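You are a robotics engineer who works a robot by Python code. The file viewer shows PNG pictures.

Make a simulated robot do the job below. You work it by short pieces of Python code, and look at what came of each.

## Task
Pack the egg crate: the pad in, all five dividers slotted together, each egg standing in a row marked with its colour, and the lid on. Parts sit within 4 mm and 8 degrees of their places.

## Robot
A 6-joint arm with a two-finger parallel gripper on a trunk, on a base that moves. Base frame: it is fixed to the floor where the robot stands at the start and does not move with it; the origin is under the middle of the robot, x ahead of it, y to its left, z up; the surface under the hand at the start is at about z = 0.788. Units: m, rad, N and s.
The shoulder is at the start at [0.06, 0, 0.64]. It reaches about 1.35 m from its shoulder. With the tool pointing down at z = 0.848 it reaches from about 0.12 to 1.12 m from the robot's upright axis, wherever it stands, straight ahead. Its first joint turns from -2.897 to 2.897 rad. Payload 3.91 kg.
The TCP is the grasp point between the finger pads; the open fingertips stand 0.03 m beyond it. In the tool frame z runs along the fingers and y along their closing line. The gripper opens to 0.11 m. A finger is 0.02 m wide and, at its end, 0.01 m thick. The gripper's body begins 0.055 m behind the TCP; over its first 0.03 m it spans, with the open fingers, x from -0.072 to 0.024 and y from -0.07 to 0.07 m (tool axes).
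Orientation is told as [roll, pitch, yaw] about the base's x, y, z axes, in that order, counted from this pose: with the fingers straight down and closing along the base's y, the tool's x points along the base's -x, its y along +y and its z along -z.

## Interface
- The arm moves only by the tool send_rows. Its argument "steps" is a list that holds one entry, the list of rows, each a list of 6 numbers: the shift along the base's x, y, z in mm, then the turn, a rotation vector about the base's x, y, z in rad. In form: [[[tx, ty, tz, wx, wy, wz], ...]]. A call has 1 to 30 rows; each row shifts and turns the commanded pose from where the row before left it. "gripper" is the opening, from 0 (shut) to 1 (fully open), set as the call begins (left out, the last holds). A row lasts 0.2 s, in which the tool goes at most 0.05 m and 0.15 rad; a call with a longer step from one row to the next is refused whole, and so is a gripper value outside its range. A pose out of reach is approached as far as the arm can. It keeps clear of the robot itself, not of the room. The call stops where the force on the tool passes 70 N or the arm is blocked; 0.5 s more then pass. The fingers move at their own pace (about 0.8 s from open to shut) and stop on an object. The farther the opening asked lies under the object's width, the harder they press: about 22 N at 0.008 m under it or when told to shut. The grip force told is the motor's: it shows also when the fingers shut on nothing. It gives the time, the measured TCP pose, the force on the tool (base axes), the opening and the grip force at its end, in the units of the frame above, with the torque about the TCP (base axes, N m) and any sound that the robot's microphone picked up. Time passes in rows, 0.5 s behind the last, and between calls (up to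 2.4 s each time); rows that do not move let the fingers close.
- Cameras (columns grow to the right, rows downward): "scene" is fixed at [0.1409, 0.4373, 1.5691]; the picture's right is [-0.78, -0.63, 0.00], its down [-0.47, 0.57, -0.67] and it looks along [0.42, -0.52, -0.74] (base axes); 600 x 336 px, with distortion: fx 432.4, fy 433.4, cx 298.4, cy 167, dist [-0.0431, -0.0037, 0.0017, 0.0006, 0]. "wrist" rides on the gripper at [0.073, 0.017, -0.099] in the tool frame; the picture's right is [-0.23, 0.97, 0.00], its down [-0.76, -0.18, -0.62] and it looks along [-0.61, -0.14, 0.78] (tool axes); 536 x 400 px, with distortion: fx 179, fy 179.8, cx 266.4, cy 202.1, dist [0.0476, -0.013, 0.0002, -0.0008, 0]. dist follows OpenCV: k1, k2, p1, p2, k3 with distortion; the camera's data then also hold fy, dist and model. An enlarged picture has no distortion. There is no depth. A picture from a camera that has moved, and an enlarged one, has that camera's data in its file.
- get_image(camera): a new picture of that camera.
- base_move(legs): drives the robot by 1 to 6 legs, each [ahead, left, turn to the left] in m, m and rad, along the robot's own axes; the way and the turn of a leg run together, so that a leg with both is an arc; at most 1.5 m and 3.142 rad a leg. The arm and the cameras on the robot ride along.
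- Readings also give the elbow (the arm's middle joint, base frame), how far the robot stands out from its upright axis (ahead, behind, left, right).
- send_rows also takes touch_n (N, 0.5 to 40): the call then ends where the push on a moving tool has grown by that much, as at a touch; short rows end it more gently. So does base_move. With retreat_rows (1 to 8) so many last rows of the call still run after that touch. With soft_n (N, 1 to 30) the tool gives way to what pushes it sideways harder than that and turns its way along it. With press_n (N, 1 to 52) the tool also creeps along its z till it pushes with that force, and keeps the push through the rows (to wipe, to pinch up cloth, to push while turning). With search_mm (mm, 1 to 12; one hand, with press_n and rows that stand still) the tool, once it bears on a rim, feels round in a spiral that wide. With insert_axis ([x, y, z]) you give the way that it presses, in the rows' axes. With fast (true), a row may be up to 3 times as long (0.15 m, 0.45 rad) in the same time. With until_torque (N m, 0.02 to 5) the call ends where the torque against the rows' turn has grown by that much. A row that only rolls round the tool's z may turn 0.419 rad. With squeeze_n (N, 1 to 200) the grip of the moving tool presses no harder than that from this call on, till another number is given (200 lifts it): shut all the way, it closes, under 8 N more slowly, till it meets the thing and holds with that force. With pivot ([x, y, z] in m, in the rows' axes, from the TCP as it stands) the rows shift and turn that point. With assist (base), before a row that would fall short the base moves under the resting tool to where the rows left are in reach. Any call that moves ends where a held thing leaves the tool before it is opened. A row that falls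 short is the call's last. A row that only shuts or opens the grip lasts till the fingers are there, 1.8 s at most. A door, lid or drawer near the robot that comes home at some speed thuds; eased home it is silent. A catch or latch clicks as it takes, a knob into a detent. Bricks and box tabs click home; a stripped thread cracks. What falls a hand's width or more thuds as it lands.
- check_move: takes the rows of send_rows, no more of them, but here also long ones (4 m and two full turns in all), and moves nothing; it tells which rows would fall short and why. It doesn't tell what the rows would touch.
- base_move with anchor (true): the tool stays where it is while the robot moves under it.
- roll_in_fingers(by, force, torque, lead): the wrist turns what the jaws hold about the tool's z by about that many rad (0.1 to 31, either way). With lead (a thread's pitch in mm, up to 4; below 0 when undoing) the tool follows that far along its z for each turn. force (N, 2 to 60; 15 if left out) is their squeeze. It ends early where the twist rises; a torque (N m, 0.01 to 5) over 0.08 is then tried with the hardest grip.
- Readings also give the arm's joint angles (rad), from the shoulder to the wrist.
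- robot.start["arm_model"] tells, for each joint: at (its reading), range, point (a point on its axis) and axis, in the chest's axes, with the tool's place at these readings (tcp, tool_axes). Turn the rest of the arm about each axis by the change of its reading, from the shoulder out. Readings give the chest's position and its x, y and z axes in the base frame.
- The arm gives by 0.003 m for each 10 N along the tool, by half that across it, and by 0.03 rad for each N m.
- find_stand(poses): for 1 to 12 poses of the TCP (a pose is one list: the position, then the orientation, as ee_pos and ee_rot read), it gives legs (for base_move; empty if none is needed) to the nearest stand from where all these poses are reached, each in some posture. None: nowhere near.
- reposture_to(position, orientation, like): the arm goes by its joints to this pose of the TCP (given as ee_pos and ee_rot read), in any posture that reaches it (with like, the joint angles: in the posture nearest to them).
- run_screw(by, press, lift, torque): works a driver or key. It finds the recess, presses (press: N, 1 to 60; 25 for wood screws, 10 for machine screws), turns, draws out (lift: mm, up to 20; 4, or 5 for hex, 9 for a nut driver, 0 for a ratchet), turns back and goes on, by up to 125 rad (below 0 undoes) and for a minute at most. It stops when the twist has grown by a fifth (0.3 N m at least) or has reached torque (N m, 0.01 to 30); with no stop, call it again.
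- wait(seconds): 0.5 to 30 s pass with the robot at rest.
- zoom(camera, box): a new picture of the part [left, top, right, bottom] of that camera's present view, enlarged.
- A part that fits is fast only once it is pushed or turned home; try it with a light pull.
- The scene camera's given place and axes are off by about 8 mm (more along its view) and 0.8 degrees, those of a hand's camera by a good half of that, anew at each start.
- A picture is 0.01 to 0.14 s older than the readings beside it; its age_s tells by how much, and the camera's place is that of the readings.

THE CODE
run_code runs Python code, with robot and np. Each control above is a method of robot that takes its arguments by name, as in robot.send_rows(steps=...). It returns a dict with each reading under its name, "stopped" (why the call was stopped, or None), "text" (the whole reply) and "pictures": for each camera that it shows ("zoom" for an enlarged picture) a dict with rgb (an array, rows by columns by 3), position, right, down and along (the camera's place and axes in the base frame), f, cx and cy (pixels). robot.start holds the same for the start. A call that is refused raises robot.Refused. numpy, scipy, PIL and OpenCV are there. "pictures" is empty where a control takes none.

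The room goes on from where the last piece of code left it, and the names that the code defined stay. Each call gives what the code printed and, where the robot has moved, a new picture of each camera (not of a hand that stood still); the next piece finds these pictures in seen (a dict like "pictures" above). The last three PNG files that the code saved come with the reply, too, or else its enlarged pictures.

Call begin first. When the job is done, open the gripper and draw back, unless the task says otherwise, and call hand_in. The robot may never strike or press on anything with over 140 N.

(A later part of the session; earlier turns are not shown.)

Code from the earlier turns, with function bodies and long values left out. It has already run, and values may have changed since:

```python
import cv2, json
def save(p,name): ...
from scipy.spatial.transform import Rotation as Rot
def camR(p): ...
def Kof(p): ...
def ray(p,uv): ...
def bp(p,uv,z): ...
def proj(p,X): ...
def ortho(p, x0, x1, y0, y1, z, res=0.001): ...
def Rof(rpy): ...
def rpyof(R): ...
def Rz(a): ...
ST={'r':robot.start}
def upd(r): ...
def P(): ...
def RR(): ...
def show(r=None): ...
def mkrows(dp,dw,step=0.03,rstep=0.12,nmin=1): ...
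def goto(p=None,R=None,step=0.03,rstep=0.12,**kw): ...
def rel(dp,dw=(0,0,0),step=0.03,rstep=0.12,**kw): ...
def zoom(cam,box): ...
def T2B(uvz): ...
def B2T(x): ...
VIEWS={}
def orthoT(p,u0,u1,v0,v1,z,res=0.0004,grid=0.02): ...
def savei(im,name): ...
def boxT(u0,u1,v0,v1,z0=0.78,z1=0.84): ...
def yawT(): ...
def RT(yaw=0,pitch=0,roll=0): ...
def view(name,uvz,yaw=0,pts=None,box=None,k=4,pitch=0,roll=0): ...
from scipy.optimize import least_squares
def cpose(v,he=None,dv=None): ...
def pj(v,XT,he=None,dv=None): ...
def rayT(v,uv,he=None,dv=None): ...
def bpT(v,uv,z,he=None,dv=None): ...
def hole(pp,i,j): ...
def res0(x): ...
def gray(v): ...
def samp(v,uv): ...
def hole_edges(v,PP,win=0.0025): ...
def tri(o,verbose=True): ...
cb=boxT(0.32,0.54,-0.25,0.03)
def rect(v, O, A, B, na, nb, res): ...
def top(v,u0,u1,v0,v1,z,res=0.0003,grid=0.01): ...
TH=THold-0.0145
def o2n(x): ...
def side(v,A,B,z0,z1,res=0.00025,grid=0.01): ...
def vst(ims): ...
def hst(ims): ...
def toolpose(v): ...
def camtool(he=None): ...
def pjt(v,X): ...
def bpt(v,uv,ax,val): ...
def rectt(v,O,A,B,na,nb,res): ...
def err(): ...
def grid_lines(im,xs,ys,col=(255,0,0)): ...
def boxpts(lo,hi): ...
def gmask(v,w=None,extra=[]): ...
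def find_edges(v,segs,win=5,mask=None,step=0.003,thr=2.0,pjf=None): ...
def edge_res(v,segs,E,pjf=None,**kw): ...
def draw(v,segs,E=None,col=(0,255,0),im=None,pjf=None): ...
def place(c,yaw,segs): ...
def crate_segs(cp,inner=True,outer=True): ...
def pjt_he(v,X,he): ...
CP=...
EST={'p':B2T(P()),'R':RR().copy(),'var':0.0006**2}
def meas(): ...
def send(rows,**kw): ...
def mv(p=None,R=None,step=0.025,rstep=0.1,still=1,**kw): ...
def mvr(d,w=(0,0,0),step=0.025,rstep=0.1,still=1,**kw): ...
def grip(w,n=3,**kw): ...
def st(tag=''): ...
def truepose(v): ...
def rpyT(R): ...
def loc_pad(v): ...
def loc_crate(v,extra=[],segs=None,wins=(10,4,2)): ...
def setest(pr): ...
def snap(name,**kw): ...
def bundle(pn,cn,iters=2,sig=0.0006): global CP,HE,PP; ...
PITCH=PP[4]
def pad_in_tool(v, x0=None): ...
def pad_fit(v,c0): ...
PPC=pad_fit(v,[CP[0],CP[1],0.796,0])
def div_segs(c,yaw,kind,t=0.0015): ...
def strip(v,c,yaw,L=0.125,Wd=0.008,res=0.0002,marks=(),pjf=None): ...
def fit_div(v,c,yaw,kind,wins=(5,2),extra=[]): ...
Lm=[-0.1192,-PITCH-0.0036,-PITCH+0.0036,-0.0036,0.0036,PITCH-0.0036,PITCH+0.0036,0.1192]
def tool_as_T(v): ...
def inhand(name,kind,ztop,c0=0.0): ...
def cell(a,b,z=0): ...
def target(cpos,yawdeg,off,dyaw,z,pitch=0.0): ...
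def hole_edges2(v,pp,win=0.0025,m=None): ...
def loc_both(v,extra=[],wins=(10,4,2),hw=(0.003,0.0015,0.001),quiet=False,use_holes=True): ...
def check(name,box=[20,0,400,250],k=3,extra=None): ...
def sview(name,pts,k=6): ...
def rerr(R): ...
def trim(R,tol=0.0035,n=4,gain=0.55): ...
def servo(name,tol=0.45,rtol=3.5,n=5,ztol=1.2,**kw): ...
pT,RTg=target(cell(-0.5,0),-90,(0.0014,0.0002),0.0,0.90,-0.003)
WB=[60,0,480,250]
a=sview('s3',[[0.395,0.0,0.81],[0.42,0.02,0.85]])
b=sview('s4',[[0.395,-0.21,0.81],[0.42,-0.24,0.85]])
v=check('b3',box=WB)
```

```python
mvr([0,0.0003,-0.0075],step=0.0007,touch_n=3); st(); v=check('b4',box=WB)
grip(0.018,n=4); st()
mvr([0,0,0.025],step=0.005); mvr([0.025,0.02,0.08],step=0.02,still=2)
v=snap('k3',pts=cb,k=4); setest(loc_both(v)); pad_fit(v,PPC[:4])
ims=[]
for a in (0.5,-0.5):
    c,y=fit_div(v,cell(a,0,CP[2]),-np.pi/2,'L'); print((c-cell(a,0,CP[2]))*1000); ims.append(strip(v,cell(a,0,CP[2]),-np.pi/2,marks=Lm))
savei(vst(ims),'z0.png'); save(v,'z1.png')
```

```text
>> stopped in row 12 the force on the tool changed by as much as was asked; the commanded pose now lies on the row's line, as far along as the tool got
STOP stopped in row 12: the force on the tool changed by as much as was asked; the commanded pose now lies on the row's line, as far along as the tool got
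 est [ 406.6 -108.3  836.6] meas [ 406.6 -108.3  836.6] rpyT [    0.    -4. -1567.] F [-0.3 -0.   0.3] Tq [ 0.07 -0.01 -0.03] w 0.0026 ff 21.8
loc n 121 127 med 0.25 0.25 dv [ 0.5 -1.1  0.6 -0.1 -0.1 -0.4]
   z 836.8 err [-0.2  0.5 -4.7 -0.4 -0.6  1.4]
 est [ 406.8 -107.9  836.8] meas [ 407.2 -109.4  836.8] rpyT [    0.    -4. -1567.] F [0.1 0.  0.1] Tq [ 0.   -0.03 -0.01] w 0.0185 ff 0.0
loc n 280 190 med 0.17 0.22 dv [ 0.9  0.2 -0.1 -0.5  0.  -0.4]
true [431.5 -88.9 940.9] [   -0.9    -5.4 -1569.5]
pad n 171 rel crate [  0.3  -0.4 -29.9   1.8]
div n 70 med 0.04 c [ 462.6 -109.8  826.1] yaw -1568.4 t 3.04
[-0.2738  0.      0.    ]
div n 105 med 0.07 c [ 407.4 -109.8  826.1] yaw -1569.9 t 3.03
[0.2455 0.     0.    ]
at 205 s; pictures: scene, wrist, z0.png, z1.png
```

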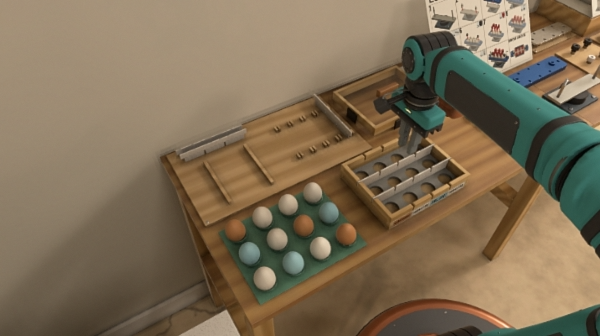

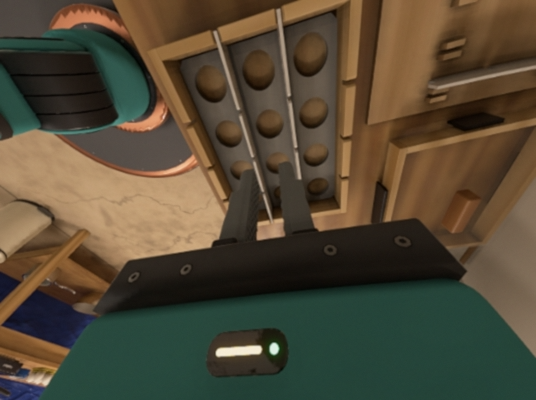

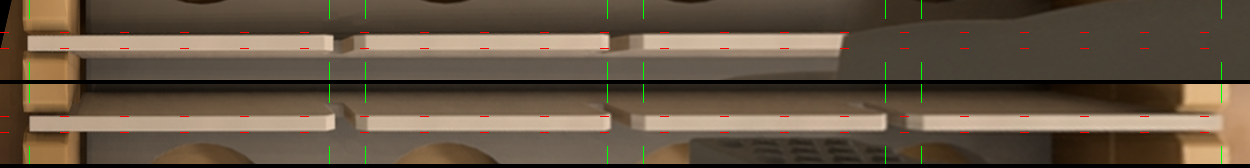

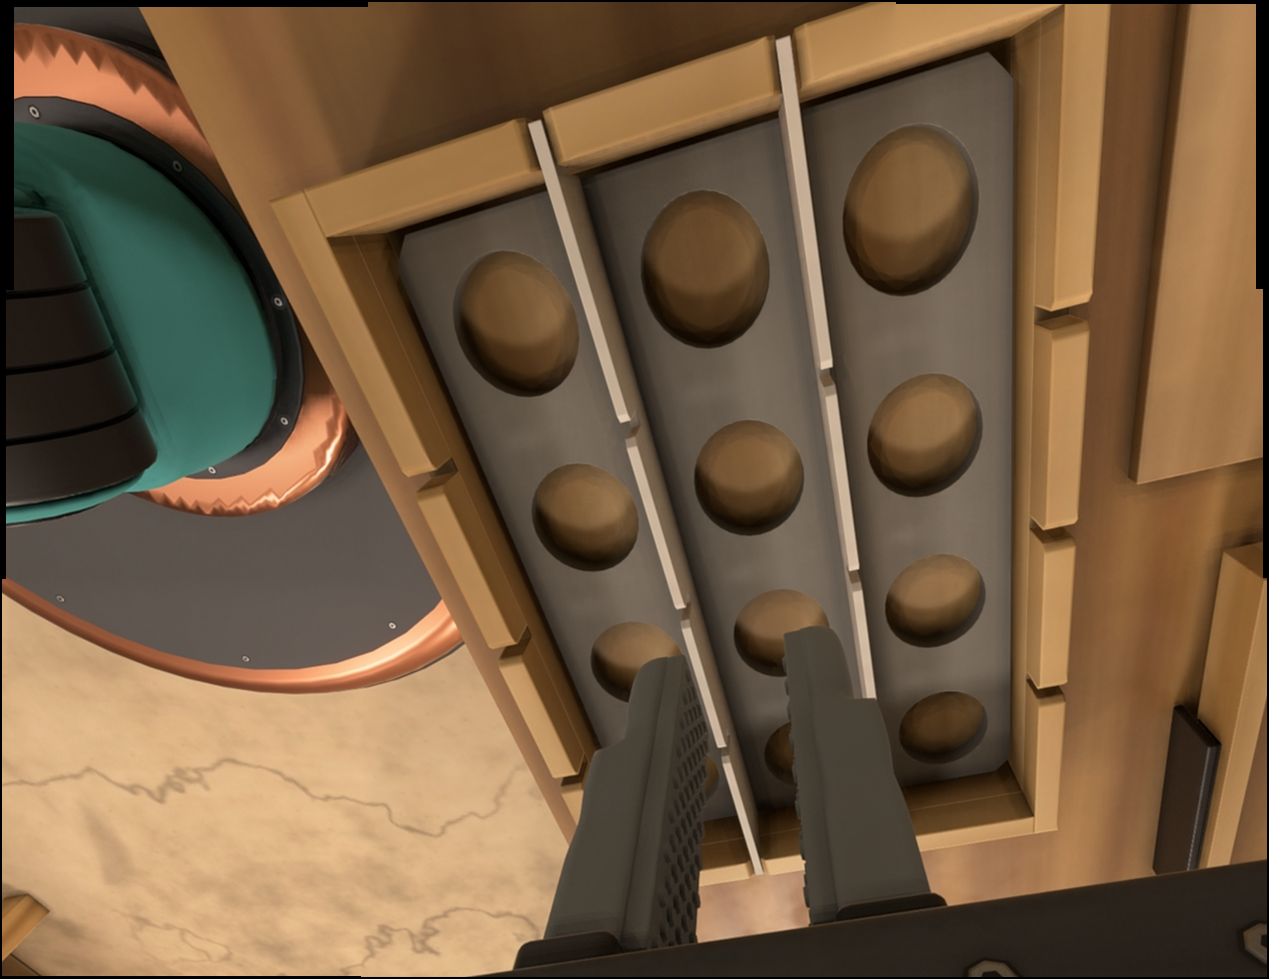

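```python
Sm=[-0.0913,0.0913]
mv([0.60,-0.083,0.93],RT(-1.05),gripper=0.016/0.11); trim(RT(-1.05))
mv([0.690,-0.0825,0.868],None,step=0.012,still=3); trim(RT(-1.05)); st()
v=snap('S1h',box=[150,0,380,250],k=5); setest(truepose(v))
c1,y1=fit_div(v,[0.7035,-0.0825,0.817],-0.018,'S',wins=(8,3,2))
savei(strip(v,c1,y1,marks=Sm,L=0.11),'z0.png'); print(ST['r']['stands out'])
```

```text
trim [-3.   1.1 -0. ]
trim [-3.   1.1 -0. ]
 est [689.7 -82.  867.9] meas [689.6 -81.9 867.9] rpyT [ -3.   1. -18.] F [ 0.4  0.1 -0.3] Tq [0.03 0.01 0.02] w 0.0162 ff 0.0
true [690.1 -81.  867.4] [ -3.1   2.2 -19.8]
div n 64 med 0.03 c [703.5 -82.3 817. ] yaw -20.0 t 2.96
[0.749, 0.305, 0.305, 0.382]
at 212 s; pictures: scene, wrist, z0.png
```

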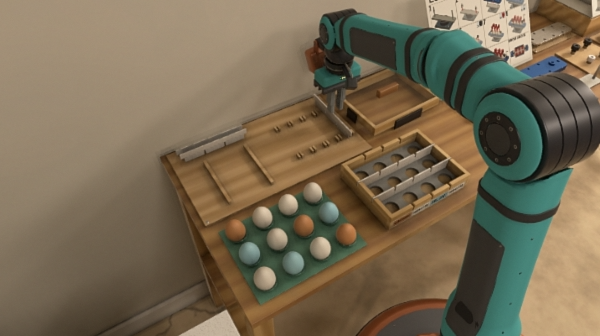

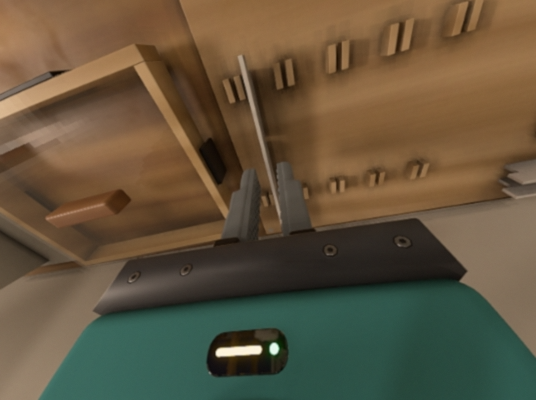

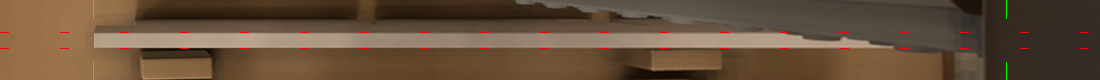

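```python
g=c1+Rz(y1)@[-0.0115,0,0]
mv([g[0],g[1],0.852],None,step=0.008); st()
mv([g[0],g[1],0.828],step=0.003,touch_n=3); st()
v=snap('S1g',box=[170,0,340,250],k=5); setest(truepose(v))
c1,y1=fit_div(v,c1,y1,'S',wins=(8,3,2))
d=Rz(-y1)@(c1-EST['p']); print('rel',d*1000)
if abs(d[1])>0.0005: mvr(Rz(y1)@[0,d[1]*0.8,0],still=2)
grip(0.0,n=6,squeeze_n=22); st()
mvr([0,0,0.016],step=0.003); st()
mvr([-0.01,0,0.06],step=0.01,still=3); st()
vv,c,y=inhand('S1i','S',d[2],c0=0.0115)
savei(cv2.resize(strip(vv,c,y,marks=Sm,L=0.1),None,fx=1.5,fy=1.5),'z0.png')
```

```text
est [692.  -82.2 851.8] meas [691.8 -83.3 850.9] rpyT [ -3.   1. -18.] F [-0.5  0.2  0. ] Tq [-0.02 -0.01 -0.01] w 0.0162 ff 0.0
 est [692.  -82.3 827.6] meas [692.1 -83.1 826.2] rpyT [ -3.   1. -18.] F [ 0.1  0.1 -0.1] Tq [-0.05  0.02  0.01] w 0.0162 ff 0.2
true [692.5 -83.7 826.8] [ -2.    1.2 -18.6]
div n 42 med 0.11 c [703.5 -82.5 817. ] yaw -18.7 t 4.85
rel [10.9313  1.3251 -9.7745]
 est [692.6 -82.6 826.8] meas [693.1 -82.6 826.2] rpyT [  2.  -1. -20.] F [-0.1 -0.1  0.9] Tq [-0.03 -0.03 -0.02] w 0.0022 ff 21.5
 est [692.3 -82.4 842.7] meas [691.3 -81.4 842.4] rpyT [  2.   0. -20.] F [-0.8 -0.1  0. ] Tq [ 0.01 -0.02  0.  ] w 0.0022 ff 21.8
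 est [681.9 -81.7 903.1] meas [681.5 -81.  903.5] rpyT [  2.   0. -20.] F [-0.   0.2 -0. ] Tq [-0.   -0.02  0.  ] w 0.0022 ff 21.8
div n 36 med 0.01 c [11.5  0.2 -9.8] yaw -0.3 t 2.86
at 222 s; pictures: scene, wrist, z0.png
```

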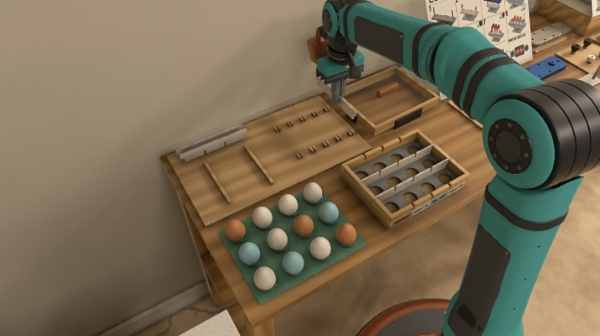

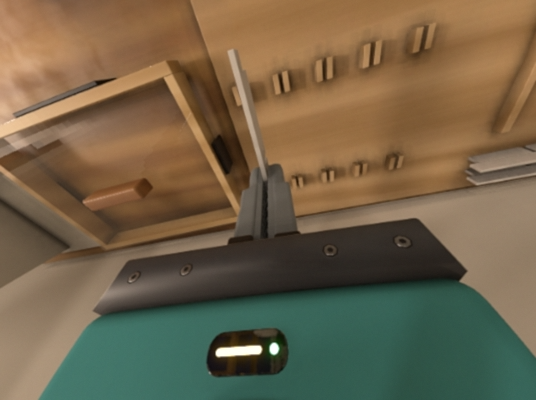

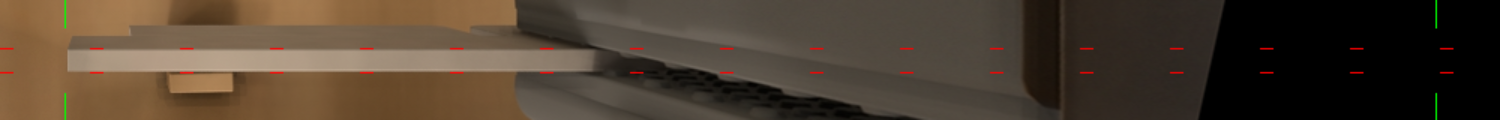

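```python
def fit_div(v,c,yaw,kind,wins=(5,2),extra=[],quiet=False):
    m=gmask(v,extra=extra); n=np.array([-np.sin(yaw),np.cos(yaw),0]); c=np.array(c,float)
    # coarse: brightest 3 mm band
    ts=np.linspace(-0.085,0.085,60); ts=ts[(np.abs(np.abs(ts)-PITCH)>0.005)&(np.abs(ts)>0.005)]
    best=None; H,W=v['rgb'].shape[:2]
    for dy in np.arange(-0.012,0.0121,0.003):
        d=np.array([np.cos(yaw+dy),np.sin(yaw+dy),0])
        for o in np.arange(-0.004,0.00401,0.0002):
            base=c+n*o+np.outer(ts,d); uv=pj(v,base)
            ok=(uv[:,0]>15)&(uv[:,0]<W-15)&(uv[:,1]>15)&(uv[:,1]<H-15); ok[ok]=m[uv[ok,1].astype(int),uv[ok,0].astype(int)]==0
            if ok.sum()<8: continue
            b=lambda q: samp(v,pj(v,base[ok]+n*q))[:,2]
            sc=np.mean(np.minimum(b(-0.0011)-b(-0.0019),30)+np.minimum(b(0.0011)-b(0.0019),30))
            if best is None or sc>best[0]: best=(sc,o,yaw+dy)
    x=np.array(best[1:])
    for win in (2.5,2):
        E=find_edges(v,div_segs(c+n*x[0],x[1],kind),win=win,mask=m)
        s=least_squares(lambda x: edge_res(v,div_segs(c+n*x[0],x[1],kind),E),x,x_scale=0.001,loss='cauchy',f_scale=0.7); x=s.x
    if not quiet: print('div n',len(E),'med',np.median(np.abs(s.fun)).round(2),'c',((c+n*x[0])*1000).round(1),'yaw',(x[1]*1000).round(1),'score',round(best[0]))
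    return c+n*x[0],x[1]
for z in (0.8165,0.8175):
  for nme,c0 in (('S2',[0.765,0.237,z]),('S3',[0.7845,0.241,z])):
    for n in ('p1','p3','p2','p6'):
        try: print(nme,n,end=' '); fit_div(VIEWS[n],c0,np.pi/2,'S')
        except Exception as e: print(e)
```

```text
S2 p1 div n 115 med 0.24 c [767.8 237.  816.5] yaw 1569.9 score 49
S2 p3 div n 119 med 0.14 c [767.1 237.  816.5] yaw 1570.4 score 60
S2 p2 div n 80 med 0.2 c [767.4 237.  816.5] yaw 1569.9 score 53
S2 p6 div n 85 med 0.21 c [768.  237.  816.5] yaw 1570.2 score 47
S3 p1 div n 115 med 0.22 c [786.6 241.  816.5] yaw 1566.3 score 54
S3 p3 div n 82 med 0.1 c [785.8 241.  816.5] yaw 1567.0 score 60
S3 p2 div n 63 med 0.19 c [786.2 241.  816.5] yaw 1566.2 score 58
S3 p6 div n 55 med 0.07 c [786.7 241.  816.5] yaw 1565.7 score 38
S2 p1 div n 112 med 0.23 c [767.  237.  817.5] yaw 1569.9 score 49
S2 p3 div n 117 med 0.1 c [766.9 237.  817.5] yaw 1570.4 score 60
S2 p2 div n 80 med 0.18 c [766.9 237.  817.5] yaw 1569.9 score 53
S2 p6 div n 87 med 0.2 c [767.  237.  817.5] yaw 1570.2 score 47
S3 p1 div n 120 med 0.21 c [785.7 241.  817.5] yaw 1566.3 score 54
S3 p3 div n 84 med 0.04 c [785.6 241.  817.5] yaw 1567.0 score 60
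S3 p2 div n 64 med 0.18 c [785.5 241.  817.5] yaw 1566.2 score 58
S3 p6 div n 55 med 0.07 c [785.6 241.  817.5] yaw 1565.9 score 38
at 222 s; pictures: none, as the robot has not moved
```

```python
ims=[side(n,[0.7655,0.335],[0.7655,0.140],0.783,0.824,res=0.00015) for n in ('p1','p6','p7')]
ims+=[strip(VIEWS[n],[0.767,0.237,0.8175],-np.pi/2,marks=Sm,L=0.098,res=0.00015) for n in ('p1','p3')]
ims+=[strip(VIEWS[n],[0.7856,0.241,0.8175],-np.pi/2-0.0045,marks=Sm,L=0.098,res=0.00015) for n in ('p1','p2')]
savei(vst(ims),'z0.png')
```

```text
at 222 s; pictures: z0.png
```

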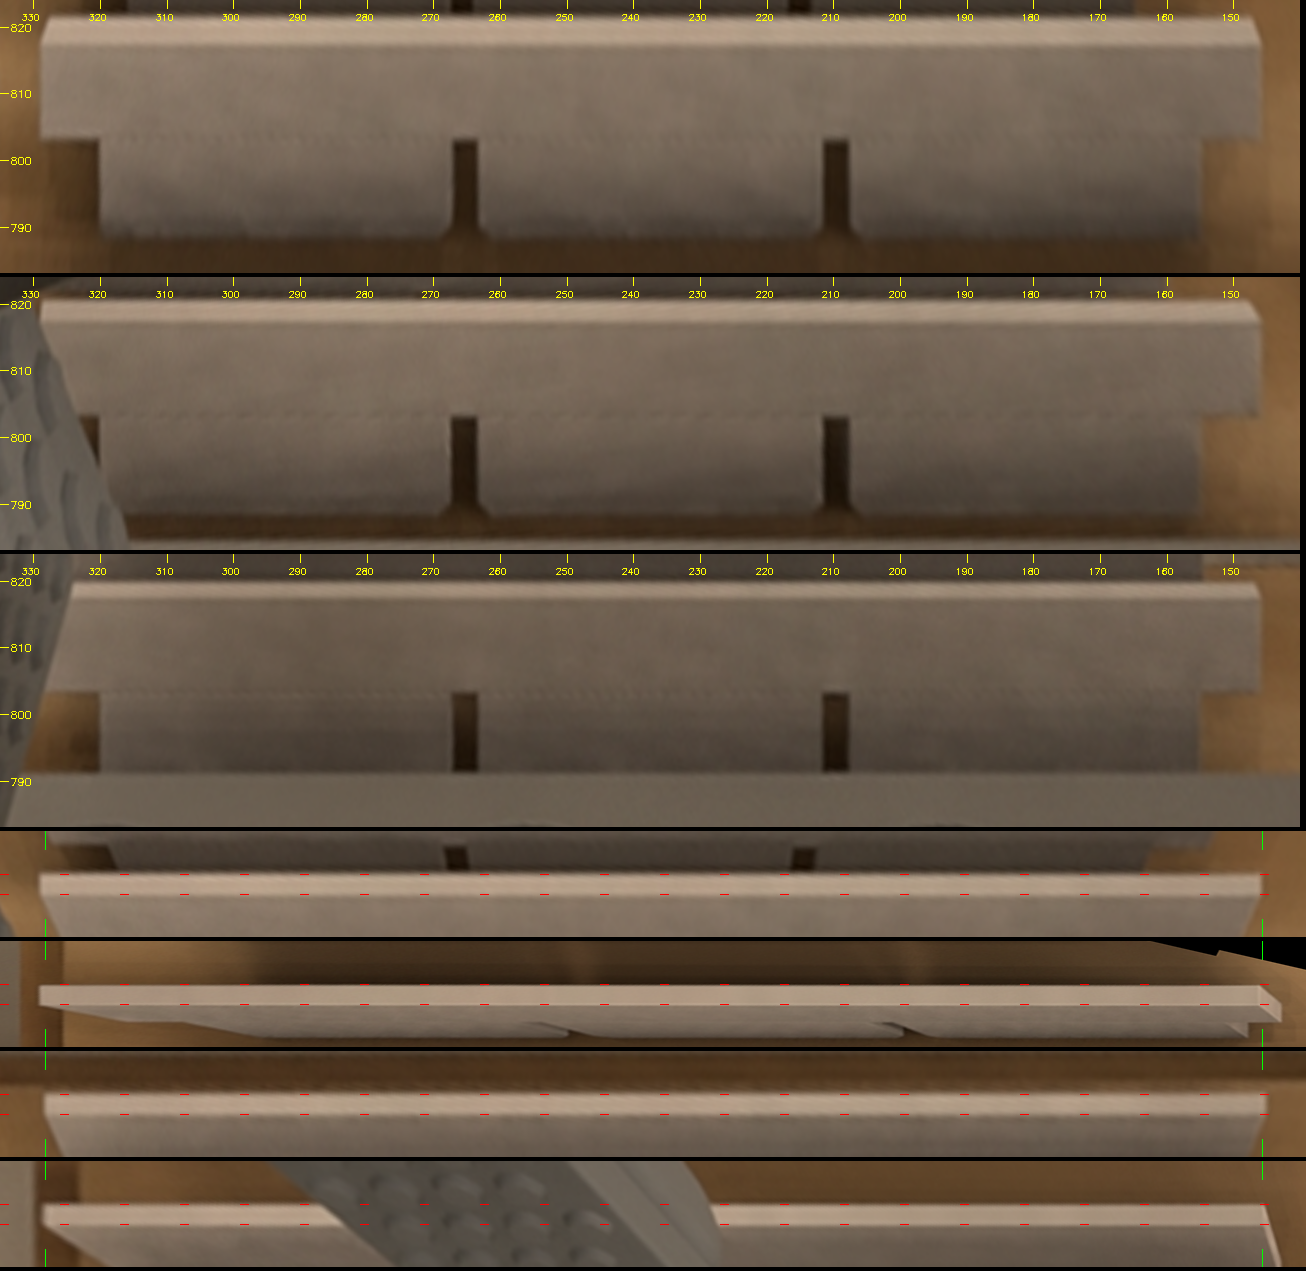

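```python
Sm=[-0.0916,0.0916]
DIVBOX=[((-0.11,-0.003,0.008),(0.095,0.003,0.042))]
pT,RTg=target(cell(0,-1),0,(0.0122,0.0002),0.0,0.905,0.0)
mv(pT,RTg); trim(RTg); pT[2]=0.868; mv(pT,None,step=0.008,still=3); st()
v=servo('c1',box=WB); savei(cv2.resize(draw(v,crate_segs(CP),v['E']),None,fx=0.8,fy=0.8),'z0.png')
```

```text
trim [ 0.  3. -0.]
 est [ 423.  -166.9  867. ] meas [ 423.1 -167.8  866.3] rpyT [ 0.  3. -0.] F [ 0.1  0.1 -0.3] Tq [0.01 0.03 0.01] w 0.0022 ff 21.7
loc n 161 128 med 0.22 0.18 dv [ 0.6  0.8  0.6  0.3 -0.1 -2.7]
   z 867.1 err [ 0.9 -1.3 -0.9  0.1  0.5 -1.3]
loc n 166 124 med 0.21 0.16 dv [ 0.2  0.4  0.8 -0.2 -0.8 -0.8]
   z 868.0 err [ 0.2 -0.4  0.   0.1  0.7 -1.4]
at 227 s; pictures: scene, wrist, z0.png
```

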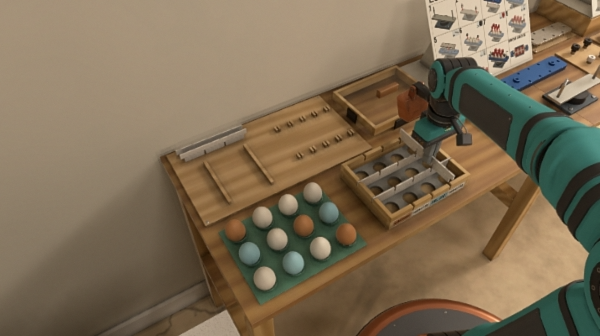

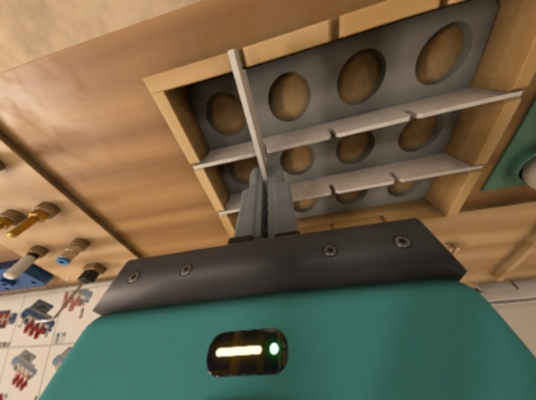

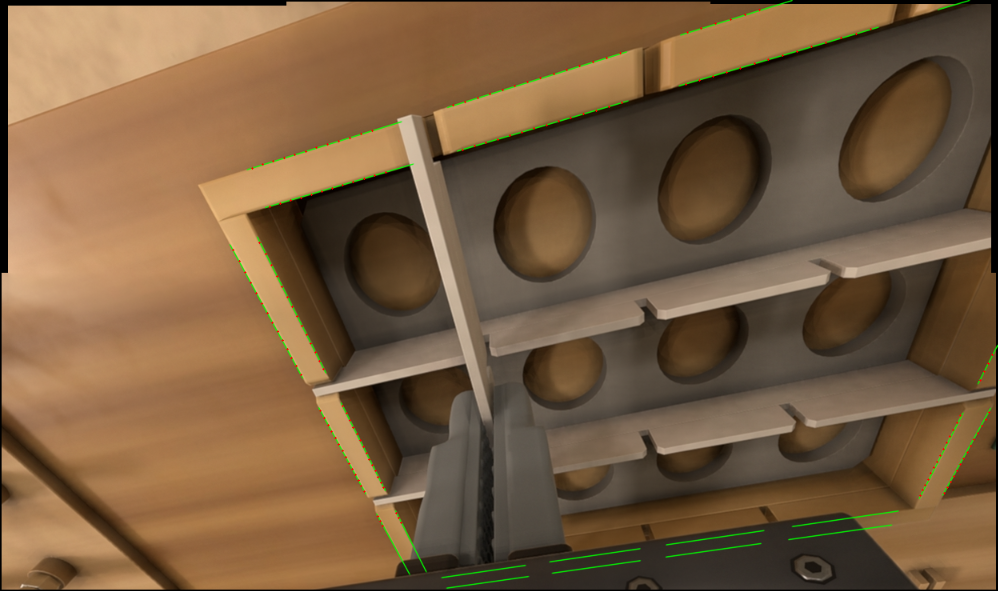

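```python
def insert(ztop,name,maxit=8):
    # ztop: divider top relative to TCP
    zf=CP[2]-ztop
    stages=[zf+0.0245,zf+0.0165,zf+0.010,zf+0.004]
    for z in stages:
        for it in range(4):
            pT[2]=z
            d=pT-EST['p']; d[:2]*=0.6
            r=mvr(d,step=0.001,touch_n=3)
            if r['stopped']: st('  touch')
            pT[2]=EST['p'][2]
            v=check(name,box=WB)
            pT[2]=EST['p'][2]
            if np.abs(v['err'][:2]).max()>0.35:
                mvr(np.r_[-v['err'][:2]/1000*0.8,0.0003 if r['stopped'] else 0],still=2); v=check(name,box=WB)
            if not r['stopped']: break
        else:
            print('stuck'); return False
    r=mvr([0,0,zf-0.002-EST['p'][2]],step=0.0007,touch_n=3); st(); pT[2]=zf; v=check(name,box=WB)
    return v
v=insert(-0.0095,'c2')
if v: savei(cv2.resize(v['rgb'],None,fx=0.8,fy=0.8),'z0.png')
```

```text
loc n 155 111 med 0.25 0.2 dv [ 0.9 -0.2  0.9 -0.3 -1.6 -0.2]
   z 860.5 err [ 0.6  0.2  0.5  0.6  0.2 -1.6]
loc n 155 113 med 0.24 0.18 dv [ 1.  -0.2  0.8 -0.3 -1.3 -0.1]
   z 860.3 err [ 0.3 -0.2 -0.3  0.6  0.4 -1.3]
loc n 151 110 med 0.28 0.16 dv [-0.2  1.3  1.2  0.  -0.6  0.4]
   z 852.6 err [-0.7  0.6  0.4  0.9  0.1 -1.3]
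loc n 150 111 med 0.26 0.17 dv [ 0.5 -0.3  0.8 -0.4 -1.6  0.8]
   z 852.4 err [ 0.2  0.4 -0.1  1.5  0.7 -1.2]
loc n 137 107 med 0.32 0.23 dv [-0.2  0.5 -0.6  0.4  0.3  1. ]
   z 845.9 err [ 0.5  0.1  0.4  0.7 -0.3 -1.4]
loc n 141 103 med 0.27 0.17 dv [ 0.3  0.2 -0.1  0.4 -2.6 -0.3]
   z 845.7 err [-0.5  0.1 -0.2  1.1 -0.5 -1.2]
loc n 130 95 med 0.31 0.19 dv [ 0.  -0.2  0.6  0.4 -2.  -0.2]
   z 839.0 err [ 0.   0.3 -0.5  0.5 -0.1 -1.3]
   >> stopped in row 9 the force on the tool changed by as much as was asked; the commanded pose now lies on the row's line, as far along as the tool got
STOP stopped in row 9: the force on the tool changed by as much as was asked; the commanded pose now lies on the row's line, as far along as the tool got
 est [ 422.6 -166.9  834.5] meas [ 422.6 -166.9  834.5] rpyT [ 0.  1. -0.] F [ 0.3 -0.6  0.1] Tq [-0.02 -0.02  0.  ] w 0.0022 ff 21.8
loc n 125 92 med 0.37 0.21 dv [ 0.6  0.4  0.2  2.1  0.3 -0.5]
   z 835.3 err [ 0.4  0.5 -0.3  0.4  0.5 -1.9]
at 240 s; pictures: scene, wrist, z0.png
```

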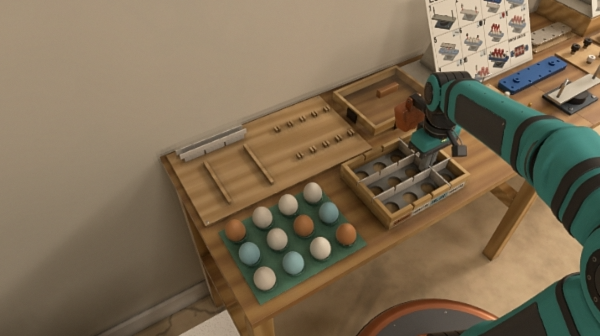

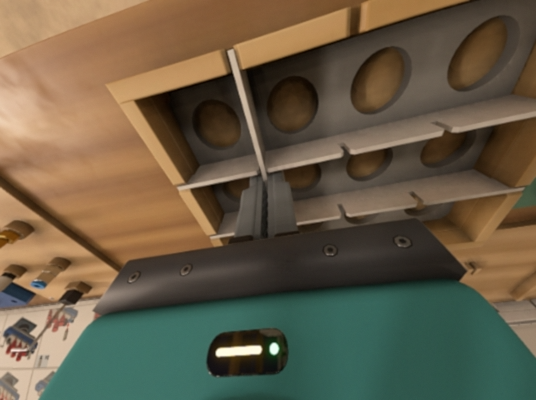

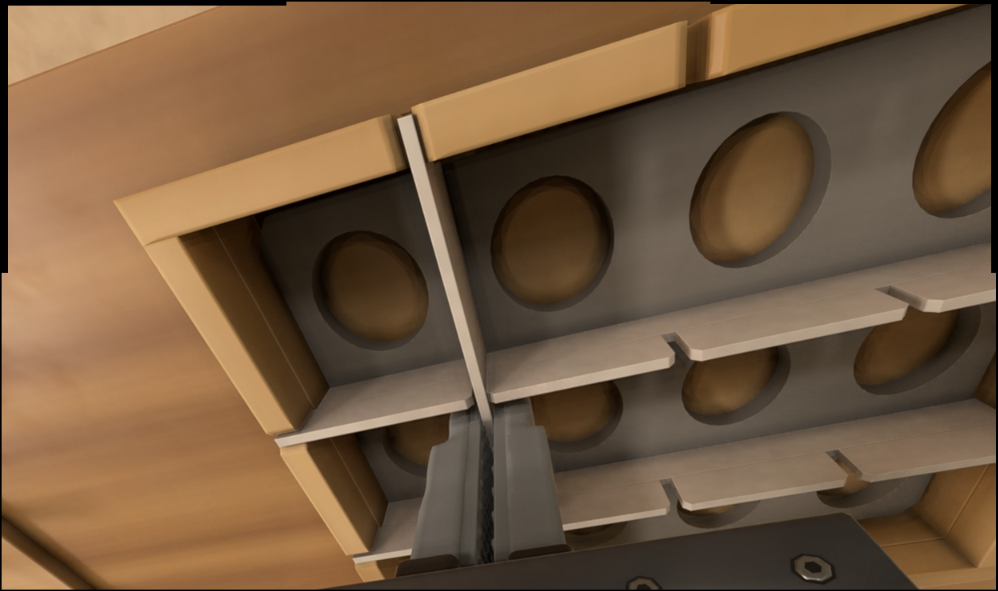

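```python
grip(0.016,n=4); st()
mvr([0,0,0.025],step=0.005); mvr([0.0,0.02,0.08],step=0.02)
mv([0.60,0.15,0.94],RT(45)); mv([0.70,0.30,0.92],RT(90),still=3); st()
v=snap('w1',box=[100,40,330,240],k=4); save(v,'z0.png')
print(truepose(v)[0],B2T(cpose(v)[0]))
for n,uv in (('pk',[[1125,243],[1230,207],[1125,260],[1297,218],[1360,223],[1360,110]]),('p3',[[0,372],[225,338]])):
    print(n,B2T(cpose(VIEWS[n])[0])); print(bpT(VIEWS[n],uv,0.0)); 
```

```text
est [ 423.2 -165.3  835.3] meas [ 422.6 -166.9  834.6] rpyT [ 0.  3. -0.] F [-0.1  0.  -0.1] Tq [ 0.01 -0.02 -0.02] w 0.0163 ff 0.0
 est [699.3 301.1 921.8] meas [699.2 301.1 921.9] rpyT [   3.    1. 1565.] F [0.3 0.2 0.3] Tq [ 0.    0.   -0.02] w 0.0163 ff 0.0
[0.6993 0.3028 0.9218] [0.6826 0.2284 1.0209]
pk [0.5891 0.2415 0.974 ]
[[ 0.8379  0.8822 -0.    ]
 [ 0.824   1.018   0.    ]
 [ 0.8619  0.8884  0.    ]
 [ 0.8608  1.1188  0.    ]
 [ 0.8886  1.2117 -0.    ]
 [ 0.7449  1.1442  0.    ]]
p3 [0.7187 0.0858 1.0705]
[[0.8774 1.4592 0.    ]
 [0.8432 1.1415 0.    ]]
at 250 s; pictures: scene, wrist, z0.png
```

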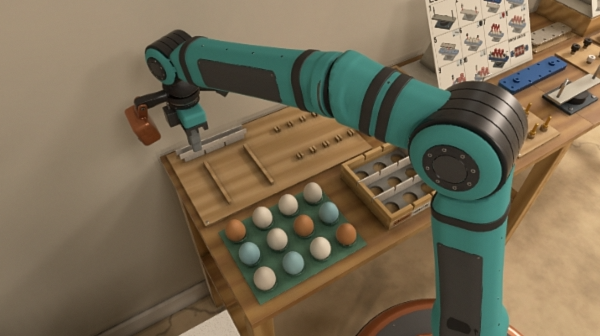

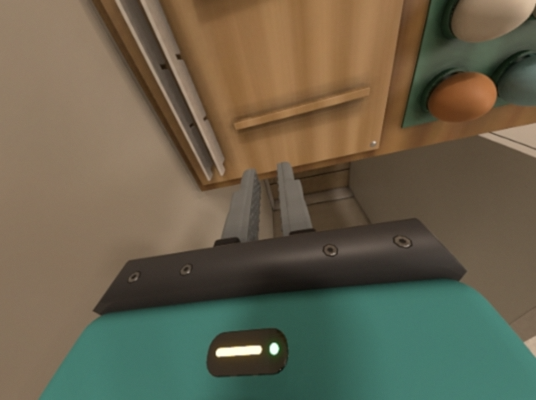

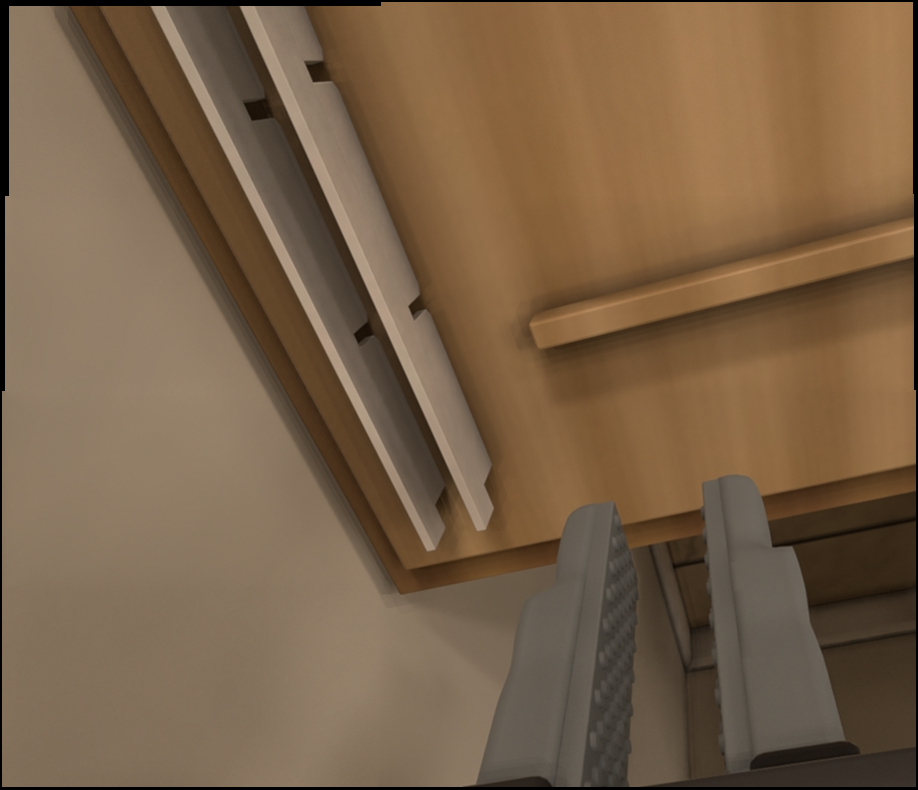

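```python
print(tri({'w1':(687,670),'pk':(1297,218)}))
print(tri({'w1':(690,630),'pk':(1235,205)}))
print(bpT(VIEWS['w1'],[[668,545],[690,630]],0.0))
X,e=tri({'w1':(687,670),'pk':(1297,218)})
print(bpT(VIEWS['w1'],[[649,547],[687,670]],X[2]),bpT(VIEWS['pk'],[[1125,260]],X[2]),bpT(VIEWS['p3'],[[0,372],[225,338]],0.0))
print(bpT(VIEWS['w1'],[[70,10],[400,593]],0.782))
savei(cv2.resize(VIEWS['w1']['rgb'][520:790,620:780],None,fx=3,fy=3),'z0.png')
```

```text
(array([0.819 , 0.9847, 0.1499]), array([0.0007, 0.0007]))
(array([0.81  , 0.9811, 0.054 ]), array([0.0002, 0.0002]))
[[0.8155 0.8406 0.    ]
 [0.8171 1.0234 0.    ]]
[[0.8228 0.7478 0.1499]
 [0.8189 0.9857 0.1499]] [[0.8199 0.7888 0.1499]] [[0.8774 1.4592 0.    ]
 [0.8432 1.1415 0.    ]]
[[0.8243 0.1852 0.782 ]
 [0.8244 0.3686 0.782 ]]
at 250 s; pictures: z0.png
```

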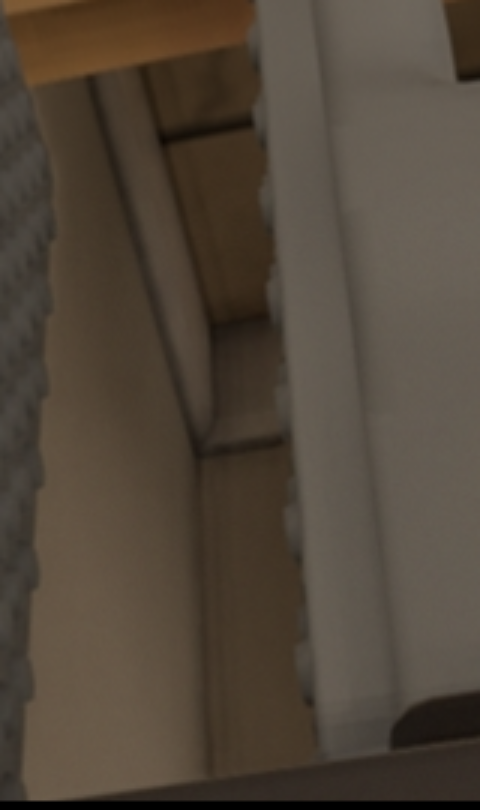

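```python
b=VIEWS['w1']['base']
def bpt_raw(uv,ax,val):
    n=cv2.undistortPointsIter(np.array(uv,float).reshape(-1,1,2),Kof(b),np.array(b['dist'],float),None,None,(3,50,1e-9)).reshape(-1,2)
    c,R=camtool(); d=np.c_[n,np.ones(len(n))]@R.T
    return c+d*((val-c[ax])/d[:,ax])[:,None]
for x in (0.024,0.02,0.016): print(bpt_raw([[85,326],[40,398],[480,293],[534,352]],0,x))
# scene camera fit on the crate and board
sv=snap('sc',box=[110,20,480,240],k=4,cam='scene')
HS=np.zeros(7)
print(pj(sv,[[CP[0]+0.0925,CP[1]+0.1205,CP[2]],[CP[0]+0.0925,CP[1]-0.1205,CP[2]],[CP[0]-0.0925,CP[1]-0.1205,CP[2]],[CP[0]-0.0925,CP[1]+0.1205,CP[2]],[0.767,0.329,0.8175],[0.767,0.1458,0.8175],[0.5613,0.353,0.788]]))
save(sv,'z0.png')
```

```text
[[ 0.024  -0.0513 -0.0788]
 [ 0.024  -0.0505 -0.094 ]
 [ 0.024   0.0528 -0.0796]
 [ 0.024   0.0533 -0.09  ]]
[[ 0.02   -0.0567 -0.0772]
 [ 0.02   -0.0558 -0.0936]
 [ 0.02    0.0556 -0.078 ]
 [ 0.02    0.0562 -0.0893]]
[[ 0.016  -0.0621 -0.0756]
 [ 0.016  -0.0612 -0.0931]
 [ 0.016   0.0585 -0.0764]
 [ 0.016   0.0591 -0.0886]]
[[ 916.0345  565.1685]
 [1217.778   420.9274]
 [1433.9623  600.8939]
 [1117.717   778.9009]
 [ 267.2491  534.6048]
 [ 533.1844  427.59  ]
 [ 373.5452  814.2389]]
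at 250 s; pictures: z0.png
```

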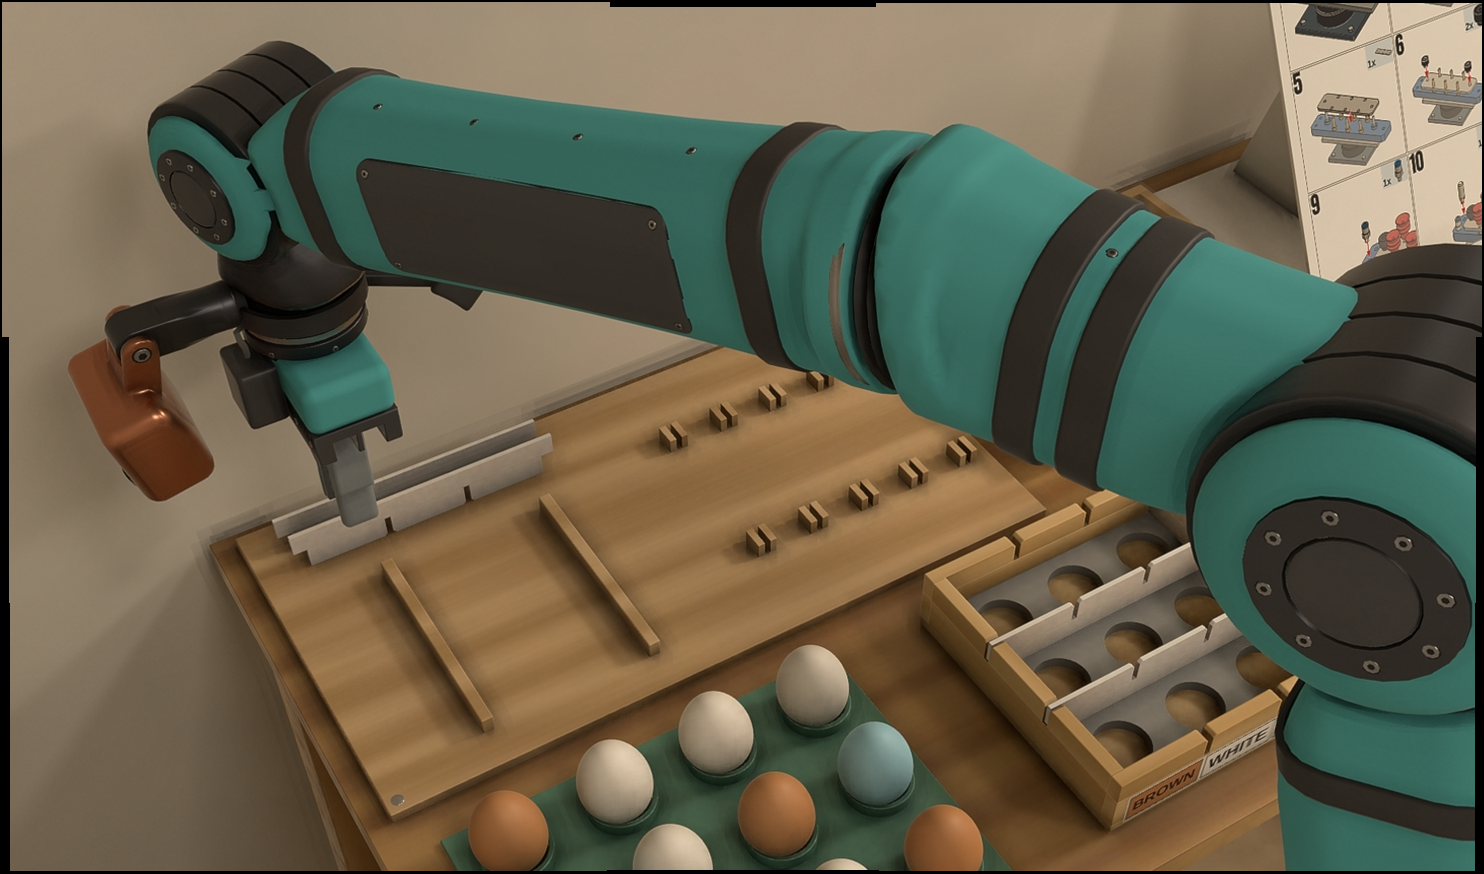

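```python
def so(tag):
    r=ST['r']; print(tag,'yawW',round(np.degrees(r['ee_rot'][2]),1),'ahead-tcp',round((r['stands out'][0]+r['robot x, y, heading'][0]-r['ee_pos'][0])*1000,1),r['joint angles'])
so('now')
mv([0.66,0.24,0.95],RT(90-np.degrees(TH))); so('90')
mv(None,RT(-np.degrees(TH))); so('0')
mv(None,RT(-45-np.degrees(TH))); so('-45')
mv(None,RT(-90-np.degrees(TH))); so('-90')
Rt=Rot.from_rotvec([0,np.radians(-10),0]).as_matrix()@RT(-90-np.degrees(TH)); mv(None,Rt); so('-90 lean10')
Rt=Rot.from_rotvec([0,np.radians(-20),0]).as_matrix()@RT(-90-np.degrees(TH)); mv(None,Rt); so('-90 lean20')
sv=snap('sc',box=[150,20,380,200],k=3,cam='scene'); save(sv,'z0.png')
```

```text
now yawW 70.8 ahead-tcp 81.8 [-0.084, 0.187, 0.0, 1.621, 0.002, 1.332, -1.154]
90 yawW 90.4 ahead-tcp 56.7 [-0.023, 0.084, 0.0, 1.7, 0.003, 1.356, -1.557]
0 yawW 0.2 ahead-tcp 121.0 [-0.023, 0.084, 0.0, 1.698, 0.0, 1.36, 0.019]
-45 yawW -45.1 ahead-tcp 105.3 [-0.021, 0.08, 0.0, 1.703, 0.0, 1.351, 0.808]
-90 yawW -90.0 ahead-tcp 57.4 [-0.023, 0.082, 0.0, 1.702, -0.003, 1.358, 1.595]
-90 lean10 yawW -90.0 ahead-tcp 46.2 [-0.023, 0.023, 0.0, 1.775, -0.005, 1.166, 1.595]
-90 lean20 yawW -89.9 ahead-tcp 35.3 [-0.023, -0.03, 0.0, 1.847, -0.005, 0.979, 1.595]
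at 261 s; pictures: scene, wrist, z0.png
```

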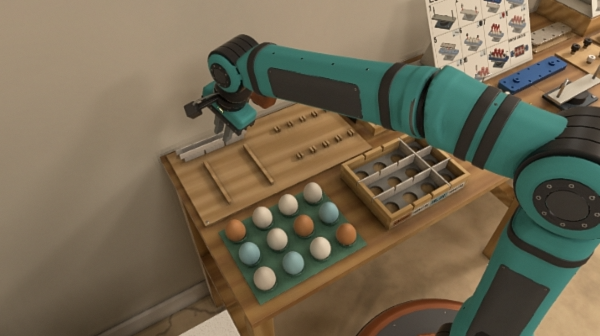

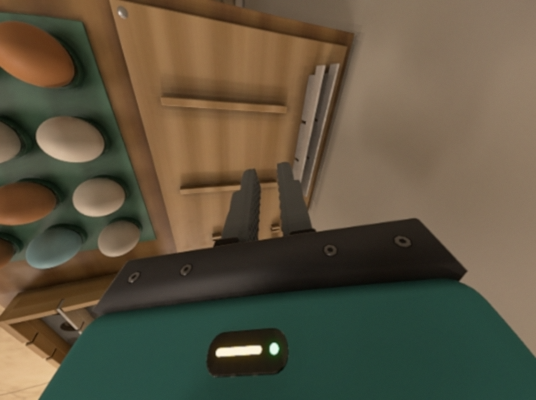

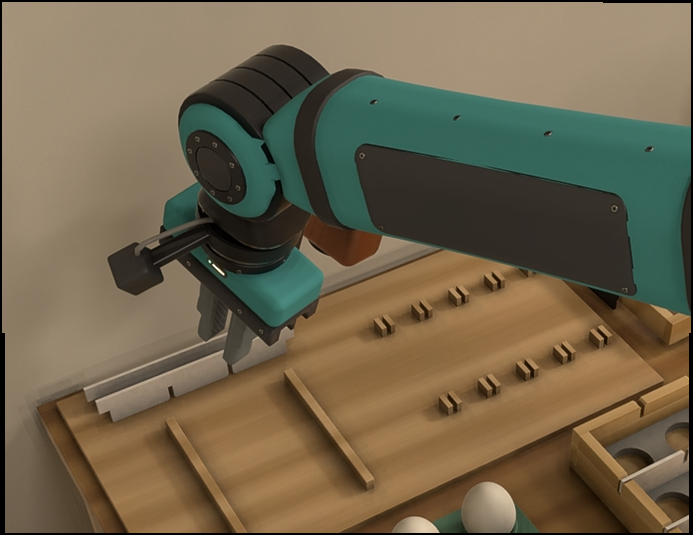

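```python
def lean(al,yaw=-90,dy=0): return Rz(TH+dy)@Rot.from_rotvec([0,-np.radians(al),0]).as_matrix()@Rz(-TH)@RT(yaw)
al=4.0; ax=np.array([-np.sin(np.radians(al)),0,np.cos(np.radians(al))])
B2=np.array([0.7665,0.2454,0.7885]); Rg=lean(al,dy=-0.0007)
mv([0.70,0.2454,0.90],Rg,gripper=0.012/0.11); trim(Rg)
mv(B2+ax*0.085-[0.01,0,0],None,step=0.01); trim(Rg); st()
mv(B2+ax*0.070,None,step=0.003,touch_n=3); st()
def look23(name,both=True):
    v=snap(name,box=[170,0,380,250],k=5); setest(truepose(v))
    c2,y2=fit_div(v,[0.767,0.2374,0.8175],np.pi/2,'S')
    c3,y3=fit_div(v,[0.7856,0.2409,0.8175],np.pi/2-0.0045,'S')
    return v,c2,y2,c3,y3
v,c2,y2,c3,y3=look23('S2h')
savei(vst([strip(v,c2,y2,marks=Sm,L=0.1),strip(v,c3,y3,marks=Sm,L=0.1)]),'z0.png'); savei(cv2.resize(v['rgb'],None,fx=0.7,fy=0.7),'z1.png')
```

```text
trim [-1.   0.8 -0.8]
trim [-1.   0.8 -0.8]
 est [751.6 245.6 873.2] meas [752.2 245.8 873.2] rpyT [   69.    -1. -1572.] F [-0.2  0.5 -0.2] Tq [-0.04  0.02 -0.01] w 0.0124 ff 0.1
 est [761.8 245.  858.5] meas [762.  244.4 858.8] rpyT [   69.    -1. -1572.] F [-0.5  0.3 -0.4] Tq [ 0.01 -0.03  0.01] w 0.0124 ff 0.0
true [760.4 245.4 856.9] [   70.3    -0.1 -1574.2]
div n 47 med 0.11 c [767.4 237.4 817.5] yaw 1569.0 score 60
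div n 51 med 0.03 c [785.9 240.9 817.5] yaw 1565.7 score 60
at 267 s; pictures: scene, wrist, z0.png, z1.png
```

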